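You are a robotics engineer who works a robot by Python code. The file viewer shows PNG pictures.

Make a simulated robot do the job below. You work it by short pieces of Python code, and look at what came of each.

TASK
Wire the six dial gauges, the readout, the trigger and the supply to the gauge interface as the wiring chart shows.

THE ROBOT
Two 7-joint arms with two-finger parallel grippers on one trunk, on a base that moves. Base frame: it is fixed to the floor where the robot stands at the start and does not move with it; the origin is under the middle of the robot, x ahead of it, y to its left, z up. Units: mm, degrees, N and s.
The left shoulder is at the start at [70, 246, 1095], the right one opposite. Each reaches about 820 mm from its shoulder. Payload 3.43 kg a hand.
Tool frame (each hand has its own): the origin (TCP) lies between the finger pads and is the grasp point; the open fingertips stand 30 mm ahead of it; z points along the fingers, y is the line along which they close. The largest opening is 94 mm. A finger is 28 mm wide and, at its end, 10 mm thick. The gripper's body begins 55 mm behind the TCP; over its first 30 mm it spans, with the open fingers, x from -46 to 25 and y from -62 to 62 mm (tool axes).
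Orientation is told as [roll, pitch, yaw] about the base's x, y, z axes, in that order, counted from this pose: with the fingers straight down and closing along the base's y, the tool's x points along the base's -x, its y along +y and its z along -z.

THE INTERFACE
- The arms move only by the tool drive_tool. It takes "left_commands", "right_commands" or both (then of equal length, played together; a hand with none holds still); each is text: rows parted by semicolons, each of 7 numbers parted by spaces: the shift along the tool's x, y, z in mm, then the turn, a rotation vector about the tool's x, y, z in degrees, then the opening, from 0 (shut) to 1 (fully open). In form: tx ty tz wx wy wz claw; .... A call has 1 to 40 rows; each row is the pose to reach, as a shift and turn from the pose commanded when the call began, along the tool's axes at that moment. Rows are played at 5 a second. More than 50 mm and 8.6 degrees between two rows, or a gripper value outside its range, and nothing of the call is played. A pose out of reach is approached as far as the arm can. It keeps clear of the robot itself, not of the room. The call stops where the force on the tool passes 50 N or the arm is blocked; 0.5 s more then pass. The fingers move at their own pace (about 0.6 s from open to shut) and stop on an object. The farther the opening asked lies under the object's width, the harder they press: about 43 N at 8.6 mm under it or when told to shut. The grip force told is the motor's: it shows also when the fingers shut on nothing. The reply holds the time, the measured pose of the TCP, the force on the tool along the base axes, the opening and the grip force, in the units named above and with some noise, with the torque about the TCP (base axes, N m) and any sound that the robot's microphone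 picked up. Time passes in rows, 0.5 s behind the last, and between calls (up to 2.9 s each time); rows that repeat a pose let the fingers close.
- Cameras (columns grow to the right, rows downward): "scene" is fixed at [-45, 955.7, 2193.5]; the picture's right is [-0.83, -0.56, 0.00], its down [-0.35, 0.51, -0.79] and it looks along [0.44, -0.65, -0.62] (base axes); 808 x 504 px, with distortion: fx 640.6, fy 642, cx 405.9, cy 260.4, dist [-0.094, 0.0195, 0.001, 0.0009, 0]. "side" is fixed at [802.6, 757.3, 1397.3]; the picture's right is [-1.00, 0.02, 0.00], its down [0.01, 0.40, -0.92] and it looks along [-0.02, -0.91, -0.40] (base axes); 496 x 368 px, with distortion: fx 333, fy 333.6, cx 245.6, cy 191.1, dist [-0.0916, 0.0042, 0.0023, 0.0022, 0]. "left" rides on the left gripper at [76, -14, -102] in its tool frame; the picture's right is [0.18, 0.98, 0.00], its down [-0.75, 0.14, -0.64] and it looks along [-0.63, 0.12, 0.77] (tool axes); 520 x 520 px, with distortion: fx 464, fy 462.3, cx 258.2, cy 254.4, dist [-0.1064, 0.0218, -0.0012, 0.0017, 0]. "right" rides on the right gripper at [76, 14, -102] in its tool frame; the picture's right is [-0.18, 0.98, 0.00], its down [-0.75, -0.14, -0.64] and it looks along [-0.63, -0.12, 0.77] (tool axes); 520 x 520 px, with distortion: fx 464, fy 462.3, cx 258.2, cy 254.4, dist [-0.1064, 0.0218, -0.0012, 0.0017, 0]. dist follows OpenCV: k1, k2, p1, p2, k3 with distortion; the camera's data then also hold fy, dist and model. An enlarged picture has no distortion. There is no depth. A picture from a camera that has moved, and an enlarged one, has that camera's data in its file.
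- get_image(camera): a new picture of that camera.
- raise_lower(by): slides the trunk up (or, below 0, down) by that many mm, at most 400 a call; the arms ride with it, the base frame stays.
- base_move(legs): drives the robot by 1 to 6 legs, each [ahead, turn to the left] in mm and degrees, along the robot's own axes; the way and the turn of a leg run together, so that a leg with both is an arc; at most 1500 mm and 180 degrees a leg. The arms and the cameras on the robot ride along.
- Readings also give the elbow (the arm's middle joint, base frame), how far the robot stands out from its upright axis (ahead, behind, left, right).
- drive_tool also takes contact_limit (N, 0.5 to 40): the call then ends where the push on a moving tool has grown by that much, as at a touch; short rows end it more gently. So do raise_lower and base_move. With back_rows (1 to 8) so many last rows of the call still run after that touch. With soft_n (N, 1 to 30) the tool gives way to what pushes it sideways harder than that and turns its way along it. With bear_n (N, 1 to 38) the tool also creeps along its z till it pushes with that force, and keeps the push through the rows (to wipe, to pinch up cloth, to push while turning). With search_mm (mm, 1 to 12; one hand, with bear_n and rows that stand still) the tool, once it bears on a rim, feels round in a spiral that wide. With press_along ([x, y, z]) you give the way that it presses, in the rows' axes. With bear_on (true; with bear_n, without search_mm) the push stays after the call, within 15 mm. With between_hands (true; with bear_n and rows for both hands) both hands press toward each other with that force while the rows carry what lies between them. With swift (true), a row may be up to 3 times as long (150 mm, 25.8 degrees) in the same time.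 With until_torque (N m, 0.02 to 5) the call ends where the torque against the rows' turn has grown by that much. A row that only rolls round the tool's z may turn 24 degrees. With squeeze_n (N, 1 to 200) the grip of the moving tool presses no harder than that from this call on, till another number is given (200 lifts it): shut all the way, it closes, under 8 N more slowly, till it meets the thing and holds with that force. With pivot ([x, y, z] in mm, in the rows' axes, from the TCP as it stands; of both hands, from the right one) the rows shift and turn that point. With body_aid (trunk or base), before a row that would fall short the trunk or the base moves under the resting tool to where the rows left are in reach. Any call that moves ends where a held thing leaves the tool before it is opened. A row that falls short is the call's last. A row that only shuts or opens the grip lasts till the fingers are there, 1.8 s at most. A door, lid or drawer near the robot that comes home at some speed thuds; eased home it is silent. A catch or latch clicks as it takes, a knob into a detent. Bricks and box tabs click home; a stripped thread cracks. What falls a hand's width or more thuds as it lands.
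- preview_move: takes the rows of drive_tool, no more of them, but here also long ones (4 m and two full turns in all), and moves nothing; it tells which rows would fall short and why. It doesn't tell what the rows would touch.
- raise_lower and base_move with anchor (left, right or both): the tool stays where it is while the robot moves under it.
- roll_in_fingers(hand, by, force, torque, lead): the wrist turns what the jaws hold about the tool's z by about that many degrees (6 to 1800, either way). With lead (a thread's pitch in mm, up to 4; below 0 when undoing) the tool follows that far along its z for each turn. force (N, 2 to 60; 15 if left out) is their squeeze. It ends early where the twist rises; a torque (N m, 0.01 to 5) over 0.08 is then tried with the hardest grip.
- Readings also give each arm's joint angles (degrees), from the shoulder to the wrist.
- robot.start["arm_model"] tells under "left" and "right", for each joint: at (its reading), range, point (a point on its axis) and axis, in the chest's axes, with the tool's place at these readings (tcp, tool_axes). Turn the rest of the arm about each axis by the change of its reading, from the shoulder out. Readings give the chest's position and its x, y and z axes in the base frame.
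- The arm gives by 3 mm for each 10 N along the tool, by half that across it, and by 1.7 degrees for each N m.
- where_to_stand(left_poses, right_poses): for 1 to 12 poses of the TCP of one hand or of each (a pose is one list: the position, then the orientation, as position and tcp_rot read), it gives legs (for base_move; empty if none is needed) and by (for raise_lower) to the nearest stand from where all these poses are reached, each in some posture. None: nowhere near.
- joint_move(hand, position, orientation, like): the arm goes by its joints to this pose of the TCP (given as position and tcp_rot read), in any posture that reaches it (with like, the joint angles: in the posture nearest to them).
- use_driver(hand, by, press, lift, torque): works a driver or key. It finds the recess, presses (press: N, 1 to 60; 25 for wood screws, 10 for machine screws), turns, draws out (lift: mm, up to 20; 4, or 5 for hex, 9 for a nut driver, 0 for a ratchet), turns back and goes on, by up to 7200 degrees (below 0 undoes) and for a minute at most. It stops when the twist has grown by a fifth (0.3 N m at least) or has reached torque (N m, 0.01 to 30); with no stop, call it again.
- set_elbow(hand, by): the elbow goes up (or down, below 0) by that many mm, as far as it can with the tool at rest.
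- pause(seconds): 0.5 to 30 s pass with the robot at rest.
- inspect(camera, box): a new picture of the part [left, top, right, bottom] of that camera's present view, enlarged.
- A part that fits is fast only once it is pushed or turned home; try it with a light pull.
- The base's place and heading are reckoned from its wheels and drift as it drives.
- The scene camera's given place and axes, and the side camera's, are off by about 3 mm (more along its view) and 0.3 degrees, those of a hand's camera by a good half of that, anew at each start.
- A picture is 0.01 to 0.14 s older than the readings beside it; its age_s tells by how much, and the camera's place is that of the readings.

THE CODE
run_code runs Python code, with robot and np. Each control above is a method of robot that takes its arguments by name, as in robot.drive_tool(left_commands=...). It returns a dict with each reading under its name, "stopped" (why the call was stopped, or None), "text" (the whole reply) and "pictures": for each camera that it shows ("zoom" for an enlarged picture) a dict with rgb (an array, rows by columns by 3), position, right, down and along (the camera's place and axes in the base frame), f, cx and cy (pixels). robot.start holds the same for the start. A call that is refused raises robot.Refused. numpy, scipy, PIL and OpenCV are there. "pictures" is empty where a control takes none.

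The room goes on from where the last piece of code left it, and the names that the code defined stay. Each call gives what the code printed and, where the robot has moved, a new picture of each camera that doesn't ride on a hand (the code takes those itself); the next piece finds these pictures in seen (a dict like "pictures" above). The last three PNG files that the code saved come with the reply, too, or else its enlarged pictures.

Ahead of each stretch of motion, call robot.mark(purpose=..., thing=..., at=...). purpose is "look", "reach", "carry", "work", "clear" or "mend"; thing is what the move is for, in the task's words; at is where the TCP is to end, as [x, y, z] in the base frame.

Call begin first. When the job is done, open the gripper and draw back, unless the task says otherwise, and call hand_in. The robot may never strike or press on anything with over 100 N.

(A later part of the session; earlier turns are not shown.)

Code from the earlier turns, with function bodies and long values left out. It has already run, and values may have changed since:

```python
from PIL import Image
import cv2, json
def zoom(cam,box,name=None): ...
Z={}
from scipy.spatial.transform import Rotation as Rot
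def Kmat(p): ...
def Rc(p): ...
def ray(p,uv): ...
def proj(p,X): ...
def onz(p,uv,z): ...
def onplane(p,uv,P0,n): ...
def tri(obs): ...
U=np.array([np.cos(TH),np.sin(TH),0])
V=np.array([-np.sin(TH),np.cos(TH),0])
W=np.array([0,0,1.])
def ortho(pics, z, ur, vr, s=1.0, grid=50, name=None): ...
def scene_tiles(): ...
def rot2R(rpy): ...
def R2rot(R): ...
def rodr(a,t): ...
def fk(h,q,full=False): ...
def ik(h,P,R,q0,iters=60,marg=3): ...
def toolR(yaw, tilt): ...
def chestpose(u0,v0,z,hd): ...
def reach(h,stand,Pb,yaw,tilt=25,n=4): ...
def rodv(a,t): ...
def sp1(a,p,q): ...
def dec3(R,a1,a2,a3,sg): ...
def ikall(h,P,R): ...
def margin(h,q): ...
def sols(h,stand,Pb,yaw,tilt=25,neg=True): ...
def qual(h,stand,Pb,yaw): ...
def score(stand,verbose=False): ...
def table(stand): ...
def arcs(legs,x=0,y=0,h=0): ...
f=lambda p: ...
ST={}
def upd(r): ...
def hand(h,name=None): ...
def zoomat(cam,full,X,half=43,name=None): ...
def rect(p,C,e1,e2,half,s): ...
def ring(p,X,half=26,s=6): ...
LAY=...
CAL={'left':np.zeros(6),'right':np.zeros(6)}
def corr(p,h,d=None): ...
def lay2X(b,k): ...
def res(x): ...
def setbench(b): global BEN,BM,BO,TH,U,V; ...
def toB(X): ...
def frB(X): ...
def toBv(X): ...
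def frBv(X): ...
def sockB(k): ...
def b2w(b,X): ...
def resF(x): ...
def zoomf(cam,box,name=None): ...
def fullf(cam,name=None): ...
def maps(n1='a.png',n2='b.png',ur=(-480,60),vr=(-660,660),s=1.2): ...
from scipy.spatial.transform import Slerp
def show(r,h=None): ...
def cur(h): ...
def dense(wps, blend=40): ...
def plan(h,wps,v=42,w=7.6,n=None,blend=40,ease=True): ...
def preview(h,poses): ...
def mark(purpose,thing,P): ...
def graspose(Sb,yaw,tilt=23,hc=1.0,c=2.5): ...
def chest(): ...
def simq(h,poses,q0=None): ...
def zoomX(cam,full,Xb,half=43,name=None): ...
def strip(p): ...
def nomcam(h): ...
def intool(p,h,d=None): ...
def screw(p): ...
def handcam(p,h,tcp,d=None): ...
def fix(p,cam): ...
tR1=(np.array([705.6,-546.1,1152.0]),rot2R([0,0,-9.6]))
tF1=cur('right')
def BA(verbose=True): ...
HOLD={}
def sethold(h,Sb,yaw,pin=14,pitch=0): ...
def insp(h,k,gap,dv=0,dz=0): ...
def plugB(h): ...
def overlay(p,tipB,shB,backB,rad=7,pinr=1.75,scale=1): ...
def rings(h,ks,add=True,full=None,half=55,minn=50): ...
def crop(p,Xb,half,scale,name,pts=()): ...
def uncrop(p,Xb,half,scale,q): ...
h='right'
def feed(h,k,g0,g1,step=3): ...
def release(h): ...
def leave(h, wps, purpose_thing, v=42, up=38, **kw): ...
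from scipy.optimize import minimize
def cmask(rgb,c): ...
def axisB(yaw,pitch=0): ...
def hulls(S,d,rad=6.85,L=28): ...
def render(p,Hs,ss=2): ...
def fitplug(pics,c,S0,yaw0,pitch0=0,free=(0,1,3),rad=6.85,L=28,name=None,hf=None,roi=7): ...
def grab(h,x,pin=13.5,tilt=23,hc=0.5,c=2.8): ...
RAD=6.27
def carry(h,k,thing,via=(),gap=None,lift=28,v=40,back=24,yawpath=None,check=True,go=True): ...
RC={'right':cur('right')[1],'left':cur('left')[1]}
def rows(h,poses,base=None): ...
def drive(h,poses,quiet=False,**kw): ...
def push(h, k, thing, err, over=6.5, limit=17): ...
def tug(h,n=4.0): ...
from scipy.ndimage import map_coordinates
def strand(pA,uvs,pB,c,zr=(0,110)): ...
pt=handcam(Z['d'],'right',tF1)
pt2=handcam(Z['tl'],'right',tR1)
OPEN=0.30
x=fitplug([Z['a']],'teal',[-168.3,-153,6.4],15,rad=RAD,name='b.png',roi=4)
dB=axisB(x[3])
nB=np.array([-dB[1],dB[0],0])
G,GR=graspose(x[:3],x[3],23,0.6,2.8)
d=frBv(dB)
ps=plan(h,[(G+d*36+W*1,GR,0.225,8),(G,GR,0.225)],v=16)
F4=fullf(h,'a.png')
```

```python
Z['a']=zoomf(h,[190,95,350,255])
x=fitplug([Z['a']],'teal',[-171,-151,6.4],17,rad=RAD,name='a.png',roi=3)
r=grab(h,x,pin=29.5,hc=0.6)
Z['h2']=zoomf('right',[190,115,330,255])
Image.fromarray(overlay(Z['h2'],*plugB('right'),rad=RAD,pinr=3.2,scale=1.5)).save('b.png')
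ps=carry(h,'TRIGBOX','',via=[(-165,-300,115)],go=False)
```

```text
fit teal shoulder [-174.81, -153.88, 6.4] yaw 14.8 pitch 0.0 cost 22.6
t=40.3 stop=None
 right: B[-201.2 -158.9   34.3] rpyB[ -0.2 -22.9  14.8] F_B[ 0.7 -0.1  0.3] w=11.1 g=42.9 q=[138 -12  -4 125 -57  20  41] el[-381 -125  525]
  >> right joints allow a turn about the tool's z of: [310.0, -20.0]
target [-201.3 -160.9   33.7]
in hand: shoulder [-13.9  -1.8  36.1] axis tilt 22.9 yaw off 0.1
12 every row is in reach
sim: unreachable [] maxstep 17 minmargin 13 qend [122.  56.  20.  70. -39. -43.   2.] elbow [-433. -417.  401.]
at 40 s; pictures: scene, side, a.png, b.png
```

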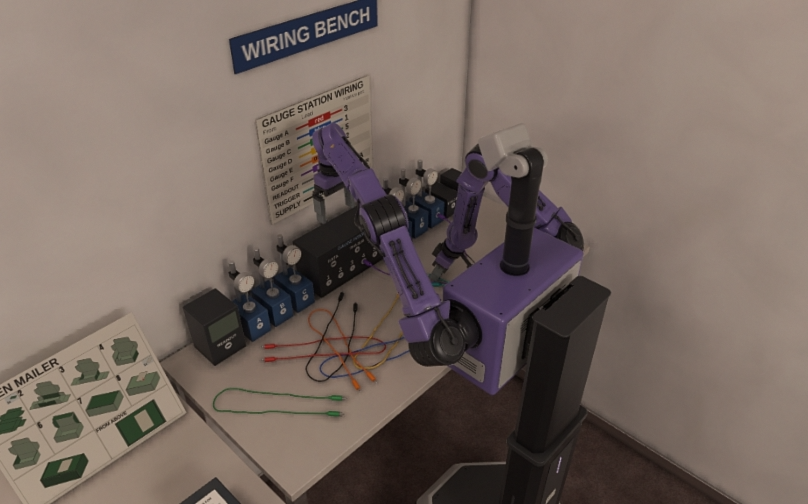

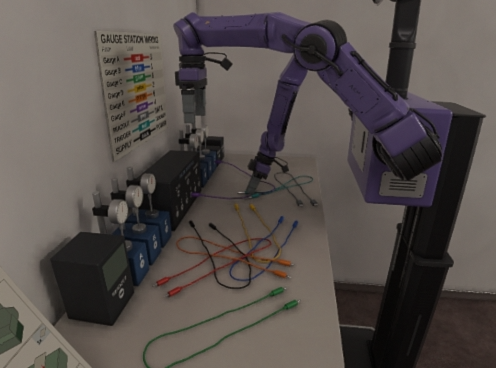

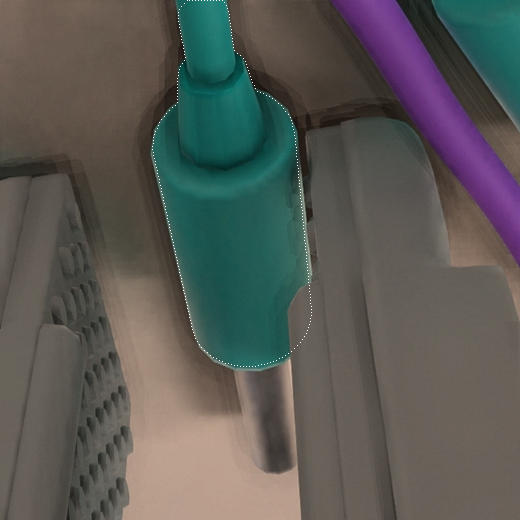

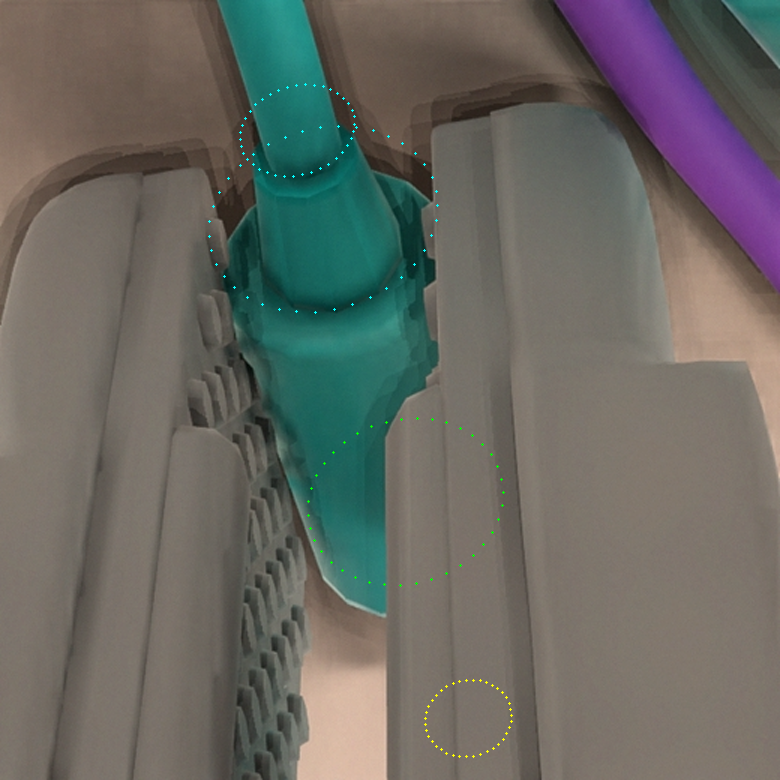

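```python
def inhand(h,c,name=None,rad=RAD,L=28,hf=None,update=True,sig_h=.6,sig_t=1.5):
    sg=1 if h=='right' else -1;box=[190,115,330,255] if sg>0 else [186,115,326,255]
    p=zoomf(h,box);P,R=cur(h);H=HOLD[h];w2=ST[h+'_gripper_width']/2
    pt_=intool(p,h,CAL[h]);yy,xx=np.mgrid[0:520,0:520]
    D=np.stack([(xx-p['cx'])/p['f'],(yy-p['cy'])/p['f'],np.ones_like(xx,float)],-1)@Rc(pt_);X=pt_['position']+D*((14-pt_['position'][0])/D[...,0])[...,None]
    y=X[...,1]*sg;z=X[...,2];ok=~(((y>w2-1.3)&(z<6))|((y>w2-.3)&(z<31))|((y<-w2+.2)&(z<31)))
    M=cmask(p['rgb'],c);hf=hf or (lambda S,d:hulls(S,d,rad,L));t0=np.radians(H['tilt']);a0=np.array([-np.cos(t0),0,np.sin(t0)]);n0=np.array([-np.sin(t0),0,-np.cos(t0)])
    def pose(x):
        s_=H['s']+a0*x[0]+n0*x[1];t=t0-np.radians(x[2]);dd=np.array([-np.cos(t),0,np.sin(t)])
        return s_,dd,np.degrees(t)
    def HH(x):
        s_,dd,_=pose(x);return hf(toB(P+R@(s_+[0,x[3],0])),toBv(R@dd))
    m0=render(p,HH(np.zeros(4))[:2]);ok&=cv2.dilate((m0>.5).astype(np.uint8),np.ones((91,91),np.uint8))>0
    def cost(x): return (((render(p,HH(x))-M)[ok])**2).sum()/60+(x[1]/sig_h)**2+(x[2]/sig_t)**2+(x[3]/.4)**2
    s=minimize(cost,np.zeros(4),method='Nelder-Mead',options=dict(initial_simplex=np.vstack([np.zeros(4),np.diag([2,1,2,.5])]),xatol=.03,fatol=.02))
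    print('inhand: fwd %.1f up %.1f pitch-up %.1f y %.2f cost %.0f'%(*s.x,s.fun))
    if name:
        im=np.clip(p['rgb'].astype(float)*1.9,0,255).astype(np.uint8).copy();m=(render(p,HH(s.x))>.5).astype(np.uint8)
        for cc in cv2.findContours(m,cv2.RETR_EXTERNAL,cv2.CHAIN_APPROX_NONE)[0]:
            for q in cc[::2,0]: im[q[1],q[0]]=(255,255,255) if ok[q[1],q[0]] else (255,0,0)
        Image.fromarray(im).save(name)
    if update: H['s'],_,H['tilt']=pose(s.x);print(' s',H['s'],'tilt %.1f'%H['tilt'])
    return s.x
inhand(h,'teal','c.png')
r=carry(h,'TRIGBOX','teal lead, plug for the trigger',via=[(-165,-300,115)],check=False)
def aim(h,k,nb,c=None,hf=None):
    F=fullf(h,'a.png');o_,ims=rings(h,nb,full=F)
    if c: inhand(h,c,None,hf=hf,update=False)
    t,s_,b=plugB(h);off=np.mean(list(o_.values()),0) if o_ else np.zeros(3)
    err=t-sockB(k)-off;print('tip - hole by hand camera',err)
    C=sockB(k)+[-22-HOLD[h]['pin']*.4,0,0];Z['sd']=zoomX('side',fullf('side'),C,41)
    sc=Z['sd']['f']/np.linalg.norm(Z['sd']['position']-frB(C));half=int(42*sc);k_=840//(2*half)+1
    crop(Z['sd'],C,half,k_,'b.png',[x-off for x in (t,s_,b)]+[sockB(k)]);print('px per mm %.1f'%(sc*k_))
    return err
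err=aim(h,'TRIGBOX',['SUPPLY','E','TRIGBOX'],'teal')
```

```text
inhand: fwd 3.5 up 0.0 pitch-up 1.7 y -0.08 cost 45
 s [-17.1   0.   37.5] tilt 21.2
t=43.4 stop=None
 right: B[ -69.8 -475.8   73.9] rpyB[ -0.2 -21.4   0.3] F_B[ 0.   0.5 -1.5] w=11.0 g=43.3 q=[123  55  18  70 -36 -44   1] el[-430 -417  408]
  >> right joints allow a turn about the tool's z of: [220.0, -180.0]
target [ -69.  -475.    73.8] plug (array([ -10.7, -475.7,   45.4]), array([ -40.2, -475.8,   45.2]), array([ -68.2, -475.9,   45.1]))
 ring SUPPLY [-0.0, -1.34, -0.42] R 10.63 n 90 sd 0.04 ok
 ring TRIGBOX [0.0, 10.57, 14.96] R 11.86 n 37 sd 0.79 BAD
inhand: fwd 0.3 up 0.2 pitch-up 0.8 y -0.08 cost 26
tip - hole by hand camera [-10.7   0.7   0.8]
px per mm 11.3
at 44 s; pictures: scene, side, c.png, a.png, b.png
```

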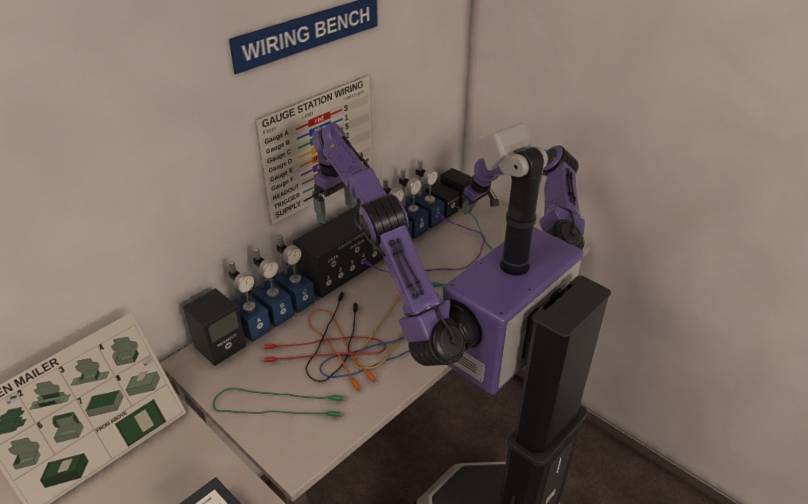

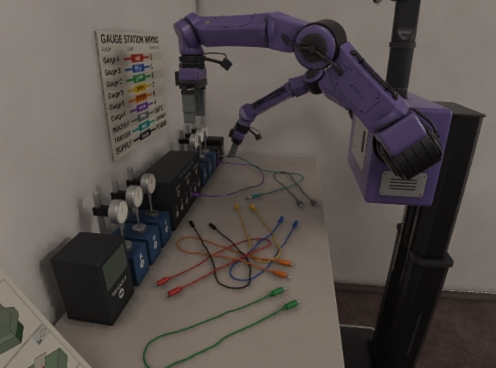

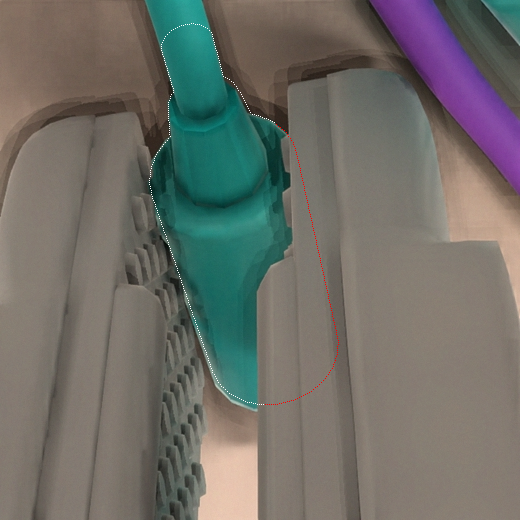

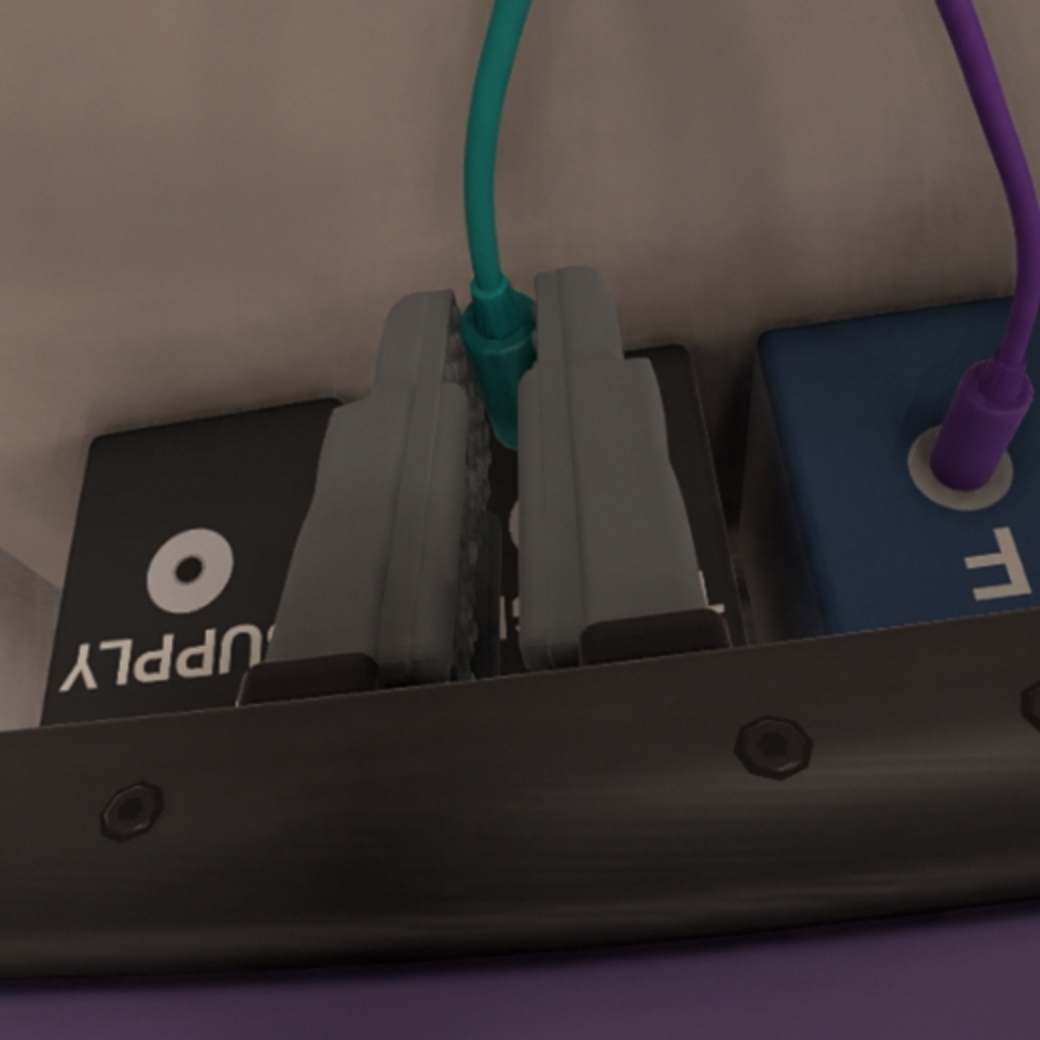

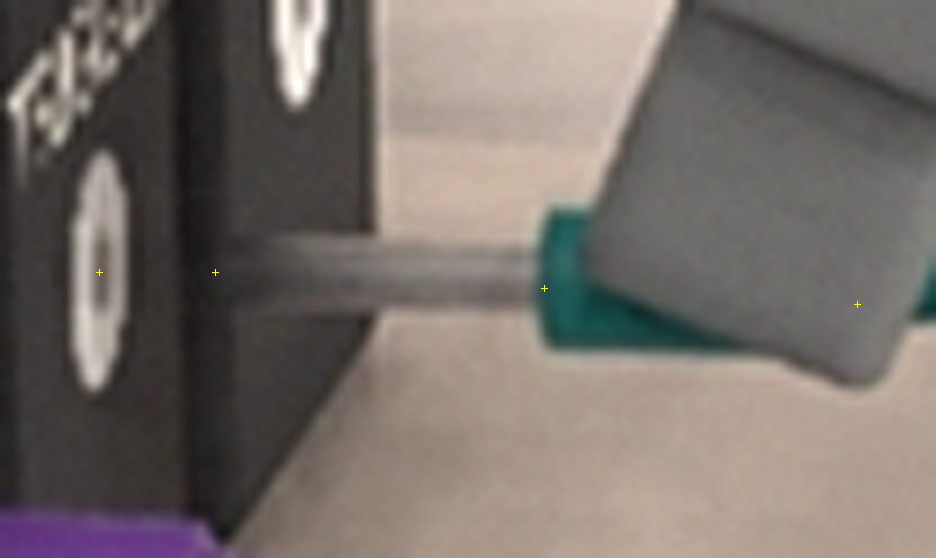

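```python
inhand.__defaults__=(None,RAD,28,None,True,.6,.35)
def push(h,k,thing,err,over=6.5,limit=17,dpitch=0,dyaw=0,step=3.2):
    P,R=cur(h);tip=frB(plugB(h)[0]);dR=Rot.from_rotvec(-V*np.radians(dpitch)+W*np.radians(dyaw)).as_matrix()
    R=dR@RC[h];gap=-err[0]+HOLD[h]['pin'];L=-err[1]*V-err[2]*W+(tip+dR@(P-tip)-P)
    xs=[min(3,-err[0]*.3),min(6,-err[0]*.6)];ps=[(P+L*.7+U*xs[0],Slerp([0,1],Rot.from_matrix([RC[h],R]))(.7).as_matrix(),0),(P+L+U*xs[1],R,0)]
    n=int(np.ceil((gap+over-xs[1])/step))
    ps+=[(P+L+U*x,R,0) for x in np.linspace(xs[1],gap+over,n+1)[1:]]
    mark('work',thing,P+L+U*gap)
    r=drive(h,ps,contact_limit=limit);print('moved',toBv(cur(h)[0]-P),'wanted',toBv(L+U*gap),'plug',plugB(h)[1]);return r
def sidecheck(k,name='b.png'):
    C=sockB(k)+[-25,0,0];p=zoomX('side',fullf('side'),C,41);sc=p['f']/np.linalg.norm(p['position']-frB(C));half=int(42*sc);k_=840//(2*half)+1
    crop(p,C,half,k_,name,[sockB(k),sockB(k)-[28,0,0]])
r=push(h,'TRIGBOX','teal lead into the trigger',[-11,0.9,0.5],dpitch=1.6,step=4)
sidecheck('TRIGBOX')
```

```text
t=46.9 stop=None
 right: B[ -28.5 -476.3   72.3] rpyB[ -0.  -22.2   0.5] F_B[-11.4   5.3  -0.8] w=11.0 g=42.9 q=[111  49  26  55 -28 -48  -4] el[-394 -391  382]
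  >> right joints allow a turn about the tool's z of: [210.0, -180.0]
  >> heard: snap
moved [41.3 -0.5 -1.6] wanted [39.7 -0.9 -2.2] plug [   1.5 -476.    44.1]
at 47 s; pictures: scene, side, b.png
```

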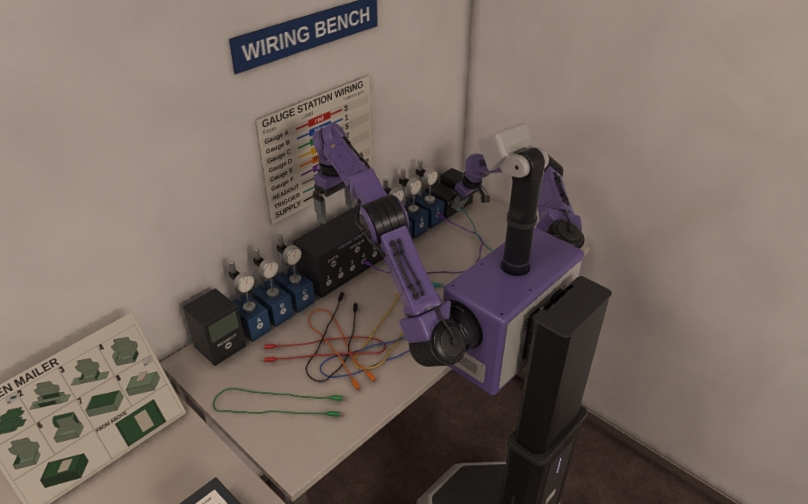

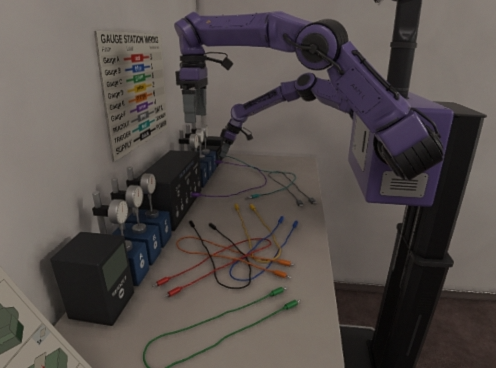

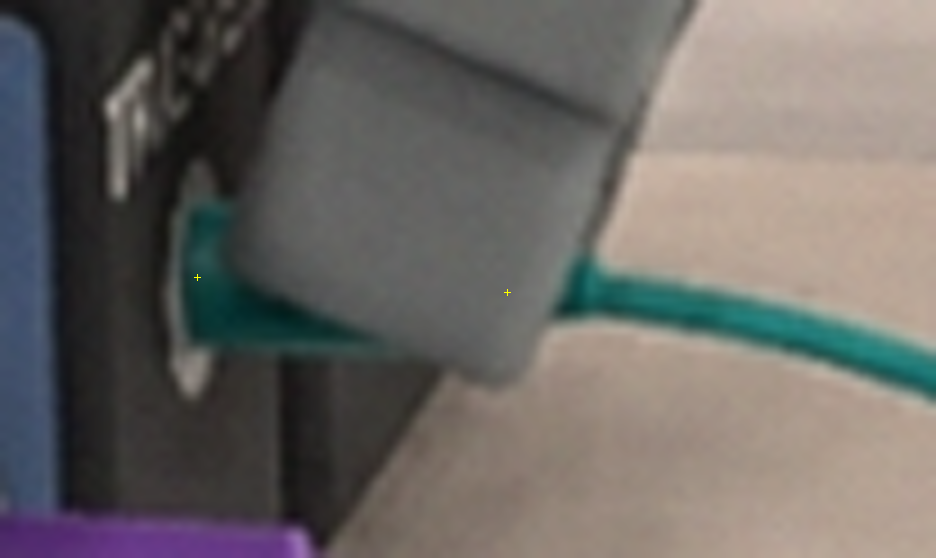

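```python
r=tug(h,4.5)
SD=fullf('side');SC=fullf('scene')
Z['a']=zoomX('side',SD,[-200,-150,7],41)
Z['b']=zoomX('scene',SC,[-200,-150,7],67,'b.png')
big=lambda p,n,k=2:Image.fromarray(np.clip(p['rgb']*1.4,0,255).astype(np.uint8)).resize((p['rgb'].shape[1]*k,p['rgb'].shape[0]*k),Image.BICUBIC).save(n)
big(zoomf('side',[185,140,330,248]),'a.png')
t2=fitplug([Z['a'],Z['b']],'teal',[-204,-122,7],42,free=(0,1,2,3),rad=RAD,name='c.png',roi=8)
```

```text
t=47.7 stop=None
 right: B[ -29.1 -475.7   72.7] rpyB[ -0.3 -23.    0.2] F_B[ 2.2 -0.1  0.1] w=11.0 g=43.0 q=[112  50  25  58 -29 -46  -4] el[-401 -395  385]
  >> right joints allow a turn about the tool's z of: [210.0, -180.0]
pull moved [-0.6  0.6  0.4]
fit teal shoulder [-206.12, -120.25, 6.63] yaw 37.1 pitch 0.0 cost 63.2
at 48 s; pictures: scene, side, b.png, a.png, c.png
```

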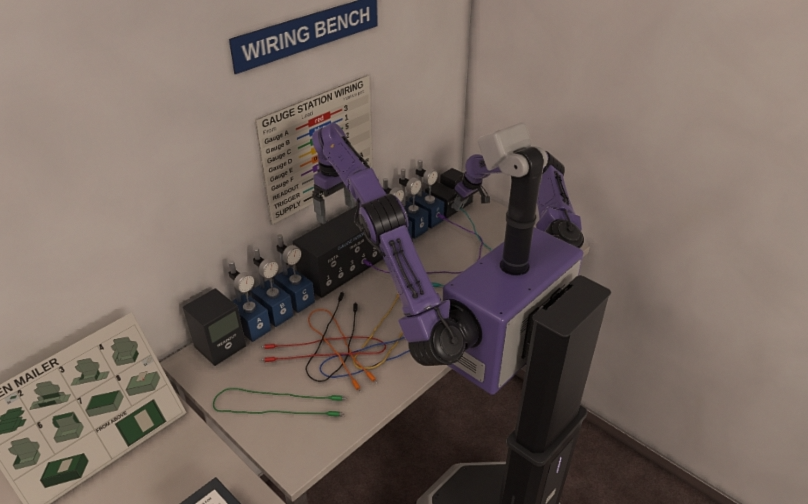

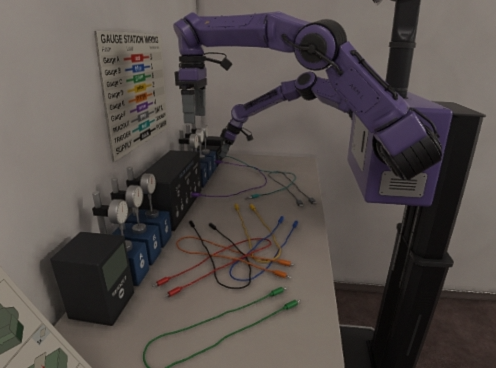

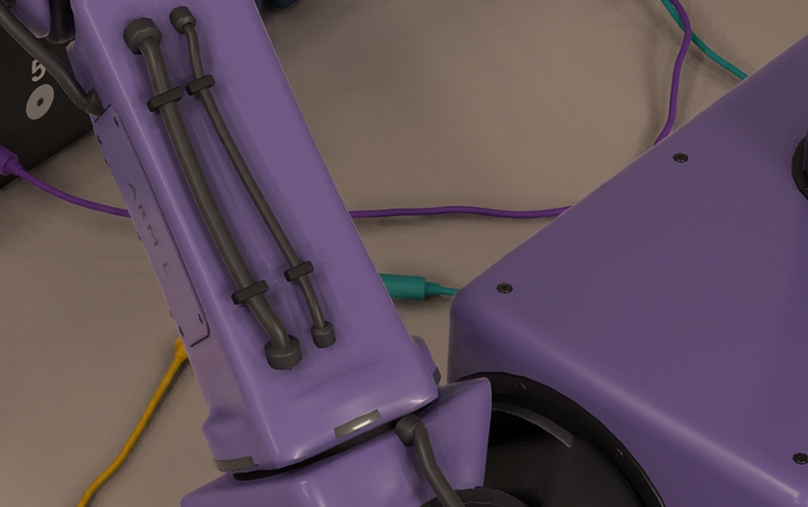

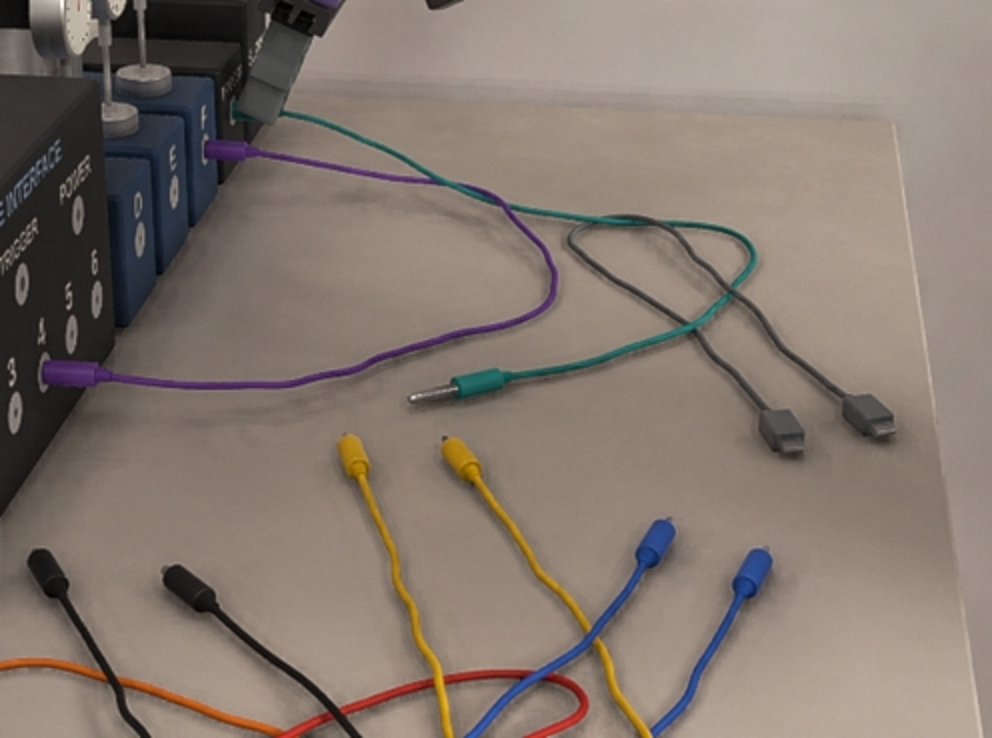

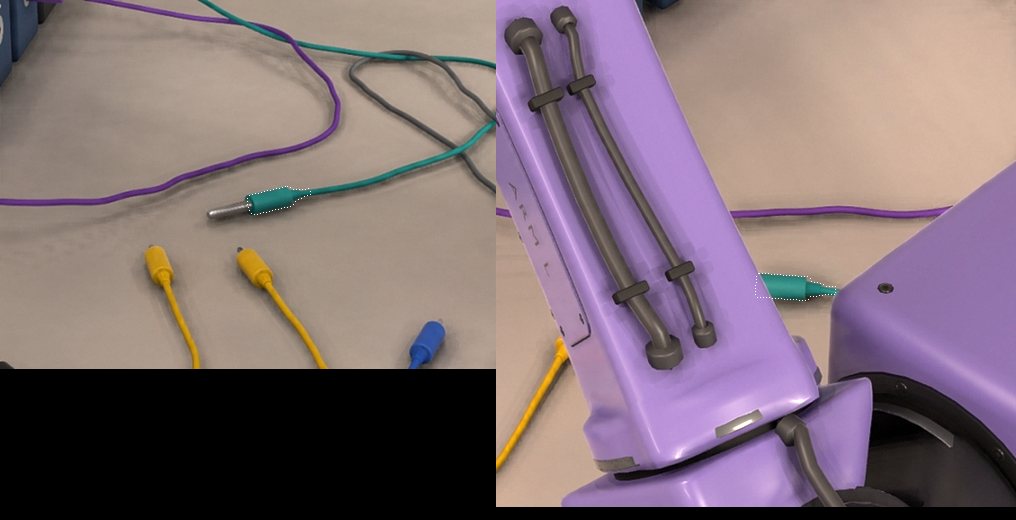

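```python
def approach(h,x,thing,tilt=23,via=(),up=35,shift=0,opening=None,fromplug=True,check=True,go=True,v=42):
    G,GR=graspose(x[:3],x[3],tilt);op=opening or OPEN;d=frBv(axisB(x[3]))
    wps=[(frB(p[:3]),toolR(p[3],p[4] if len(p)>4 else tilt),op,70) for p in via]+[(G+W*up+d*shift,GR,op)]
    ps=leave(h,wps,None,v=v) if fromplug else plan(h,wps,v=v)
    if check: print(len(ps),preview(h,ps));simq(h,ps)
    if not go: return ps
    mark('reach',thing,G);r=drive(h,ps);print('target',toB(G+W*up+d*shift));return r
def locate(h,c,x,rad=RAD,L=28,hf=None,free=(0,1,3),extra=(),roi=7):
    F=fullf(h,'a.png');Z['a']=zoomX(h,F,np.array(x[:3])-axisB(x[3])*14,95)
    return fitplug([Z['a']]+list(extra),c,x[:3],x[3],x[4] if len(x)>4 else 0,rad=rad,L=L,hf=hf,name='b.png',free=free,roi=roi)
x=np.r_[t2[:2],6.3,t2[3],0]
r=approach(h,x,'teal lead, plug for port TRIGGER',tilt=15)
x=locate(h,'teal',x)
sidecheck('TRIGBOX','c.png')
```

```text
14 every row is in reach
sim: unreachable [] maxstep 10 minmargin 18 qend [143.  22.  12. 126. -62. -18.  26.] elbow [-404. -284.  533.]
t=51.0 stop=None
 right: B[-228.3 -135.2   65.9] rpyB[ -0.1 -14.8  37.1] F_B[ 0.2 -0.7 -0.9] w=27.9 g=0.1 q=[142  25  14 126 -68 -22  32] el[-407 -299  526]
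  >> right joints allow a turn about the tool's z of: [260.0, -210.0]
target [-225.1 -134.6   68.6]
fit teal shoulder [-205.81, -119.12, 6.3] yaw 37.5 pitch 0.0 cost 5.5
at 51 s; pictures: scene, side, a.png, b.png, c.png
```

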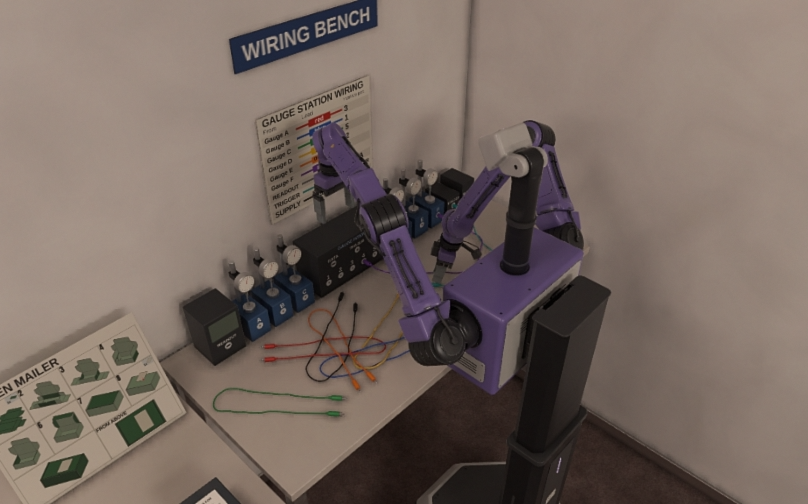

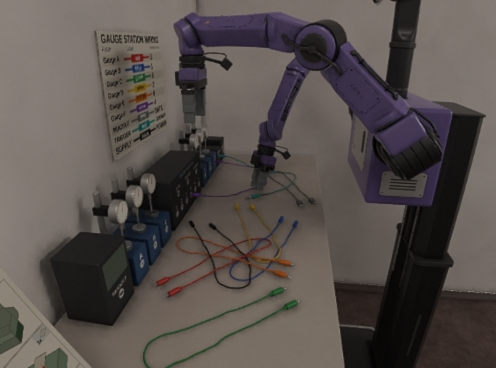

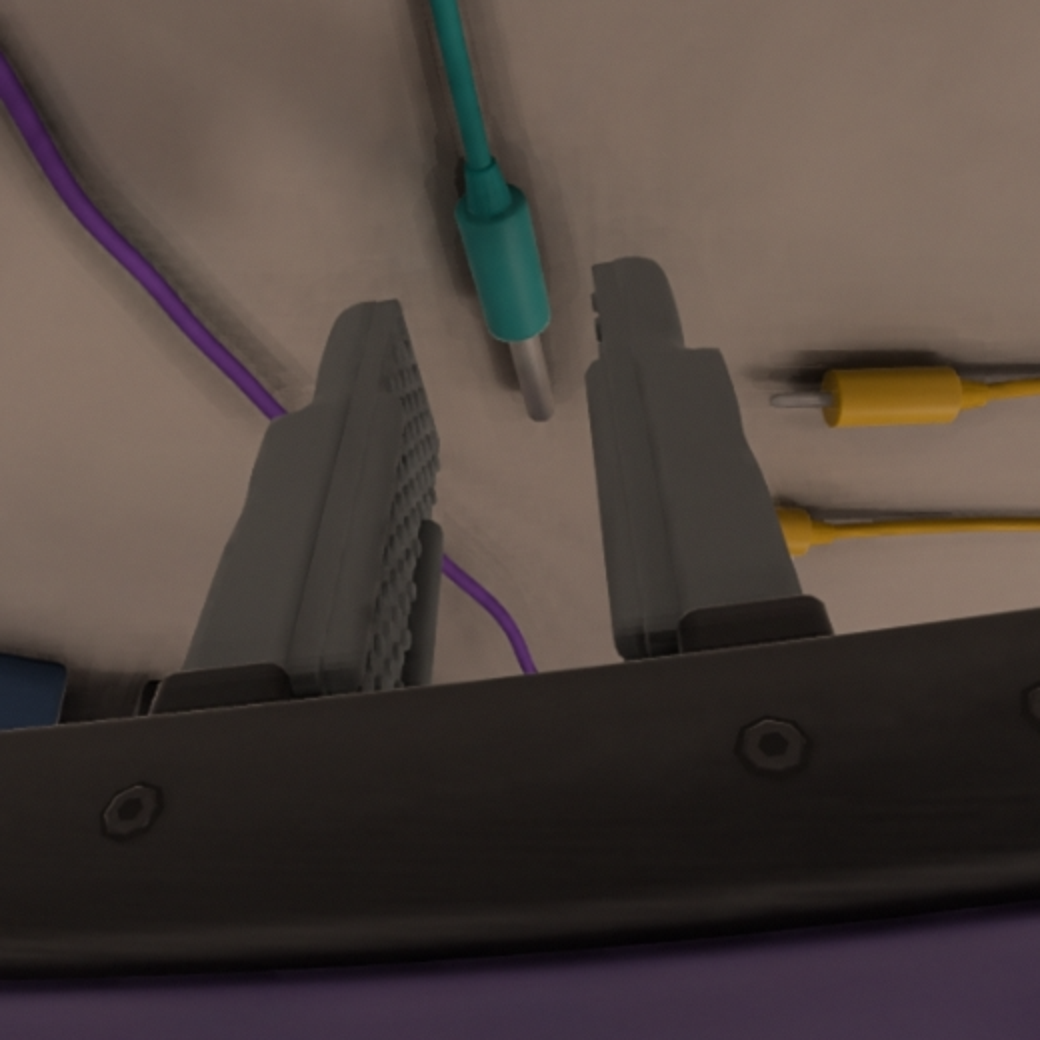

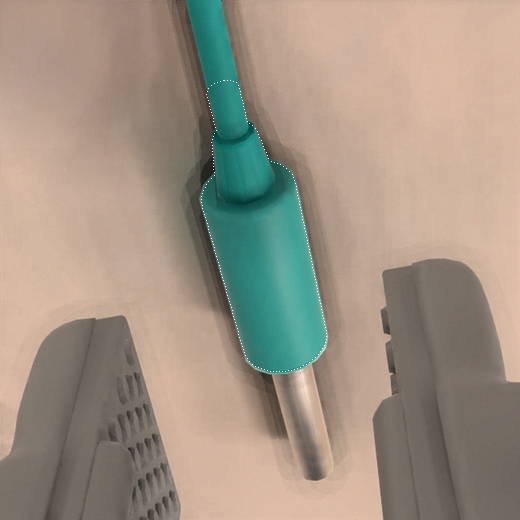

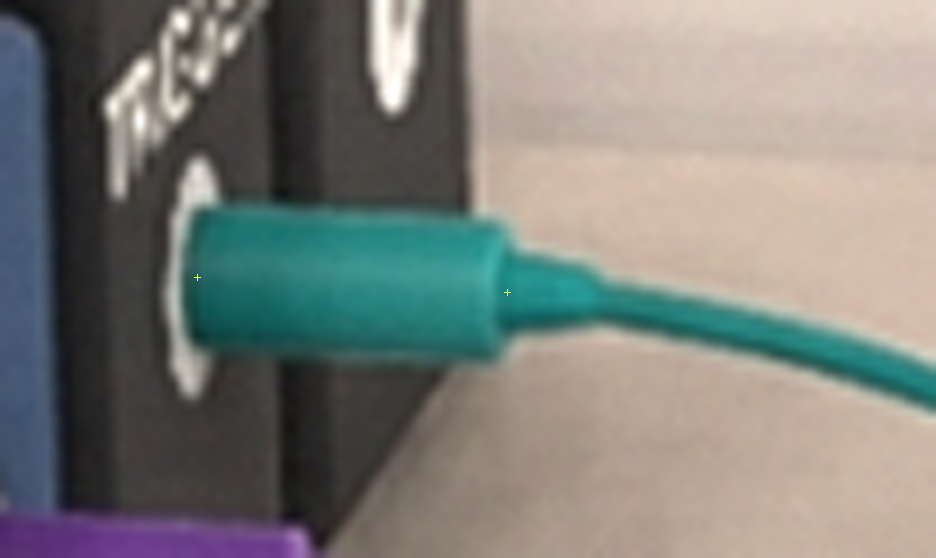

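```python
r=grab(h,x,pin=29.5,tilt=15,hc=0.6)
inhand(h,'teal','c.png')
r=carry(h,'TRIG','teal lead, plug for port TRIGGER',via=[(-160,-55,125)])
err=aim(h,'TRIG',['POWER','DATA','5','6','3','2'],'teal')
```

```text
t=52.6 stop=None
 right: B[-222.9 -133.2   33.6] rpyB[ -0.1 -14.7  37.5] F_B[-0.7  0.1  1.2] w=11.3 g=43.0 q=[136  19  12 123 -74 -14  36] el[-378 -272  514]
  >> right joints allow a turn about the tool's z of: [280.0, -210.0]
target [-224.9 -133.8   33.2]
in hand: shoulder [-14.4   0.8  32. ] axis tilt 14.7 yaw off 0.1
inhand: fwd 1.7 up 0.3 pitch-up 0.1 y 0.05 cost 47
 s [-16.2   0.   32.1] tilt 14.6
9 every row is in reach
sim: unreachable [] maxstep 9 minmargin 18 qend [129.  -5.  25.  80. -20. -48.  54.] elbow [-354. -146.  496.]
t=55.0 stop=None
 right: B[-65.2  -0.1 133.1] rpyB[  0.2 -14.5   0.2] F_B[-0.2  0.1 -0.3] w=11.5 g=42.8 q=[127   0  31  81 -29 -51  60] el[-346 -163  489]
  >> right joints allow a turn about the tool's z of: [110.0, -260.0]
target [-63.3   0.  132. ] plug (array([-12. ,   0.2, 106. ]), array([-41.5,   0. , 106. ]), array([-69.5,  -0.1, 106. ]))
 ring POWER [0.0, -1.44, -1.23] R 10.65 n 90 sd 0.05 ok
 ring 5 [0.0, -1.21, -1.62] R 10.67 n 90 sd 0.05 ok
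 ring 6 [-0.0, -1.63, -1.84] R 10.68 n 90 sd 0.05 ok
 ring 3 [0.0, 0.35, -1.66] R 9.93 n 57 sd 0.51 BAD
 ring 2 [-0.0, -0.34, -0.98] R 10.62 n 90 sd 0.05 ok
inhand: fwd -1.9 up 0.2 pitch-up 0.2 y 0.62 cost 68
tip - hole by hand camera [-12.    1.3   2.4]
px per mm 10.4
at 55 s; pictures: scene, side, c.png, a.png, b.png
```

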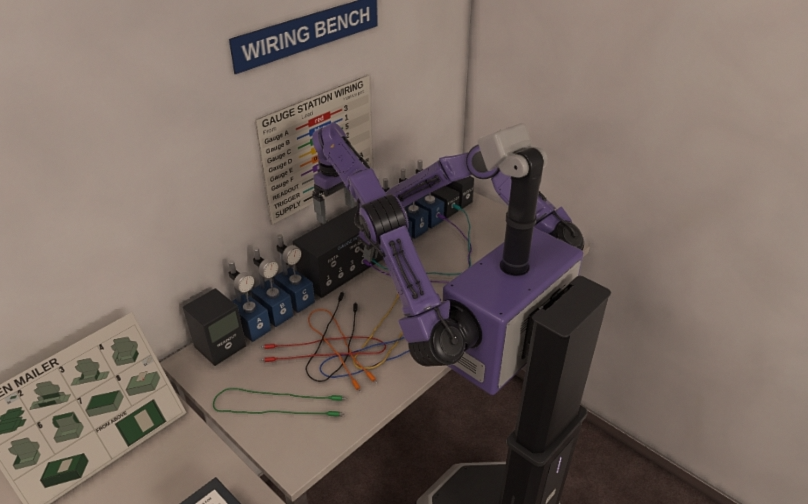

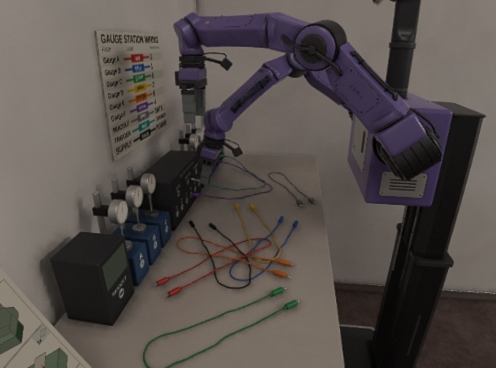

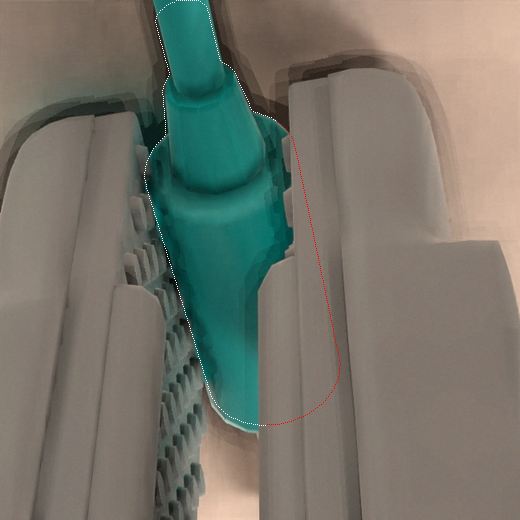

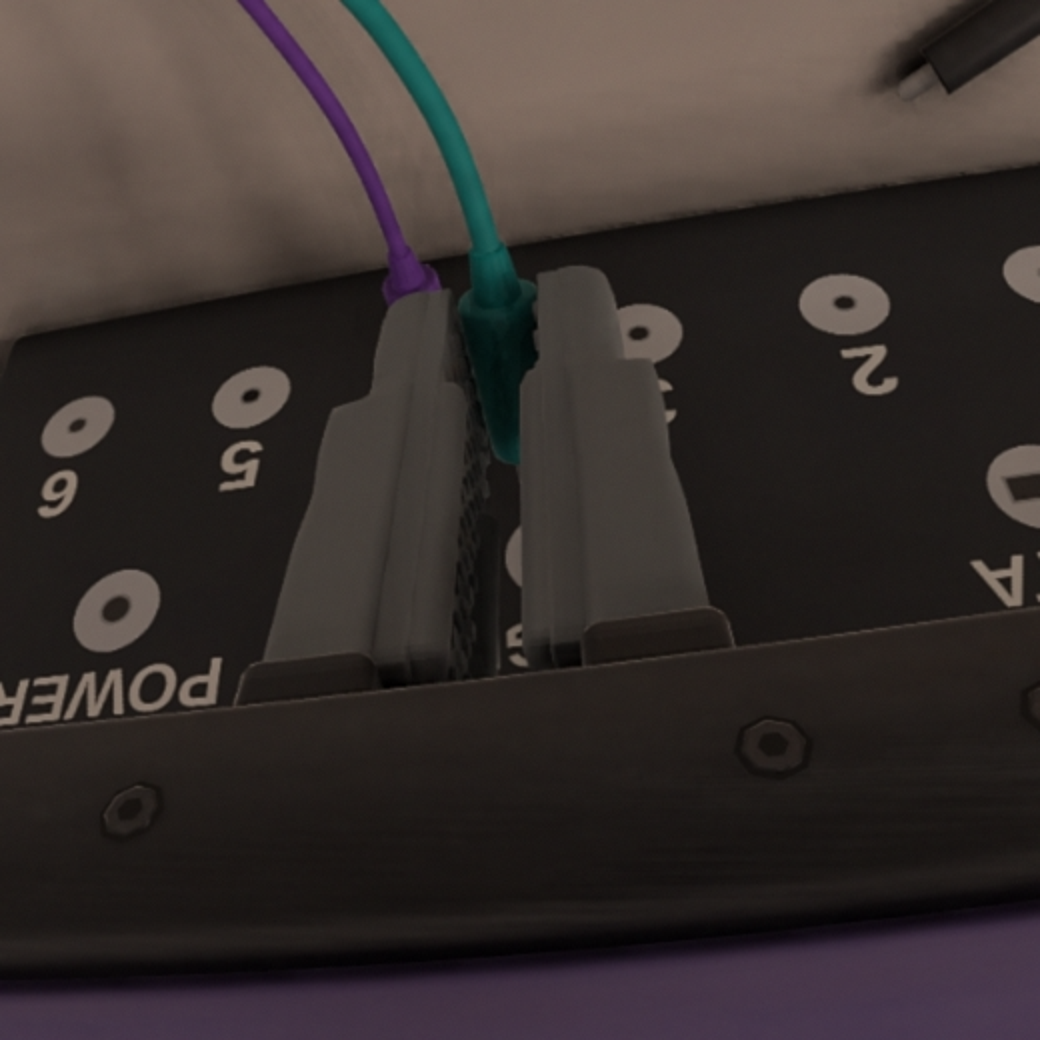

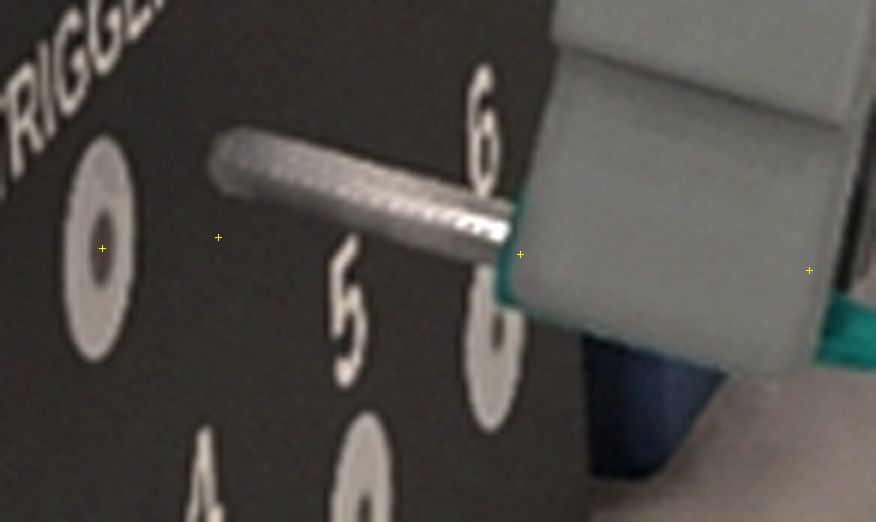

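```python
inhand(h,'teal','a.png',update=False,sig_h=3,sig_t=15)
C=sockB('TRIG')+[-34,0,0]
Z['sc']=zoomX('scene',fullf('scene'),C,67,'b.png')
big(zoomf('side',[175,140,330,255]),'c.png')
print(toBv(ST['right_contact_force']),ST['right_wrist_torque'])
```

```text
inhand: fwd 0.9 up 1.7 pitch-up 15.6 y -0.04 cost 32
[-0.2  0.1 -0.3] [0.02, 0.0, -0.01]
at 55 s; pictures: a.png, b.png, c.png
```

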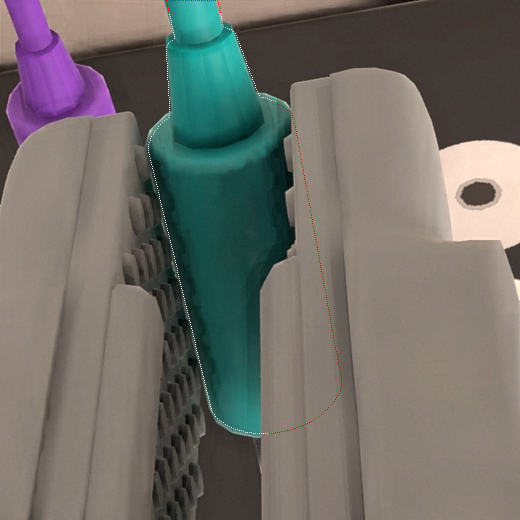

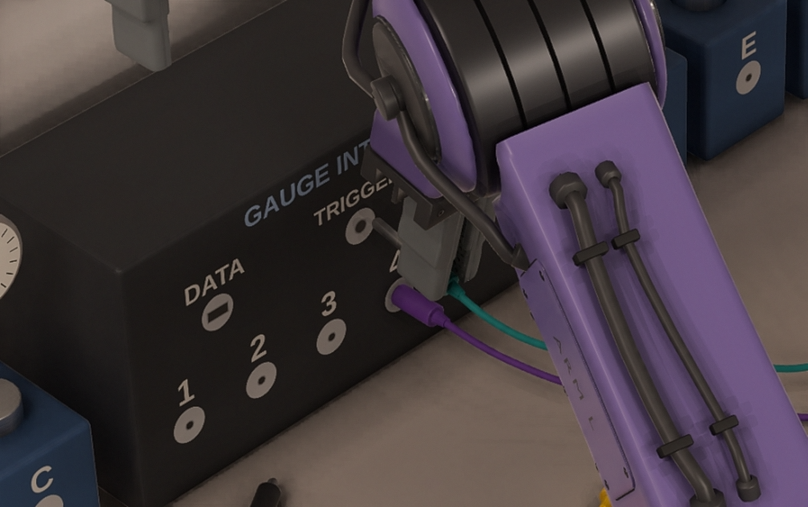

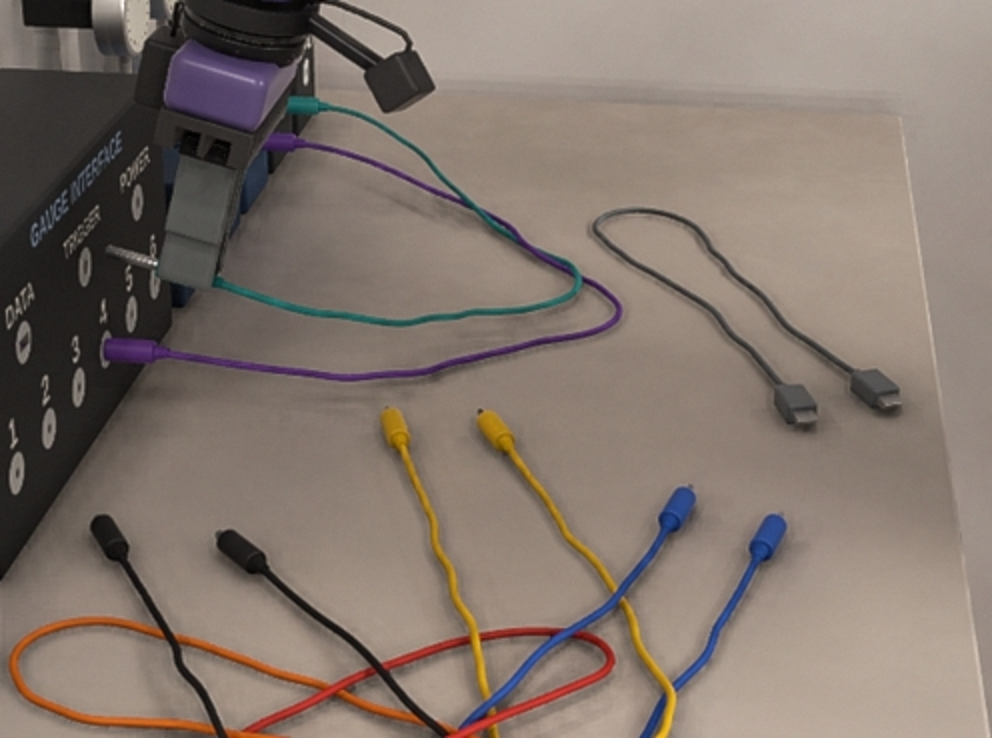

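```python
def sidept(k,q,vv,pin=None):
    C=sockB(k)+[-22-(pin or HOLD[h]['pin'])*.4,0,0];sc=Z['sd']['f']/np.linalg.norm(Z['sd']['position']-frB(C));half=int(42*sc);k_=840//(2*half)+1
    return toB(onplane(Z['sd'],uncrop(Z['sd'],C,half,k_,q),frB([0,LAY[k][0]+vv,0]),V))
a=sidept('TRIG',(240,162),1.0);b=sidept('TRIG',(500,231),1.0);c=sidept('TRIG',(100,248),0);e=sidept('TRIG',(208,154),1.0);f=sidept('TRIG',(845,333),1.0)
print(a,b,c,e,f,np.degrees(np.arctan2(a[2]-b[2],a[0]-b[0])),np.degrees(np.arctan2(a[2]-f[2],a[0]-f[0])))
uv=proj(Z['sc'],frB(e));print(uv,proj(Z['sc'],frB(c)))
crop(Z['sc'],C,60,7,'a.png',[e,a,b,c]);
```

```text
[-14.6   1.  115. ] [-39.6   1.  109.6] [  0.2   0.  105. ] [-11.5   1.  115.7] [-72.6   1.  101.2] 12.396979985666434 13.409032615589277
[373.  219.9] [360.1 226.1]
at 55 s; pictures: a.png
```

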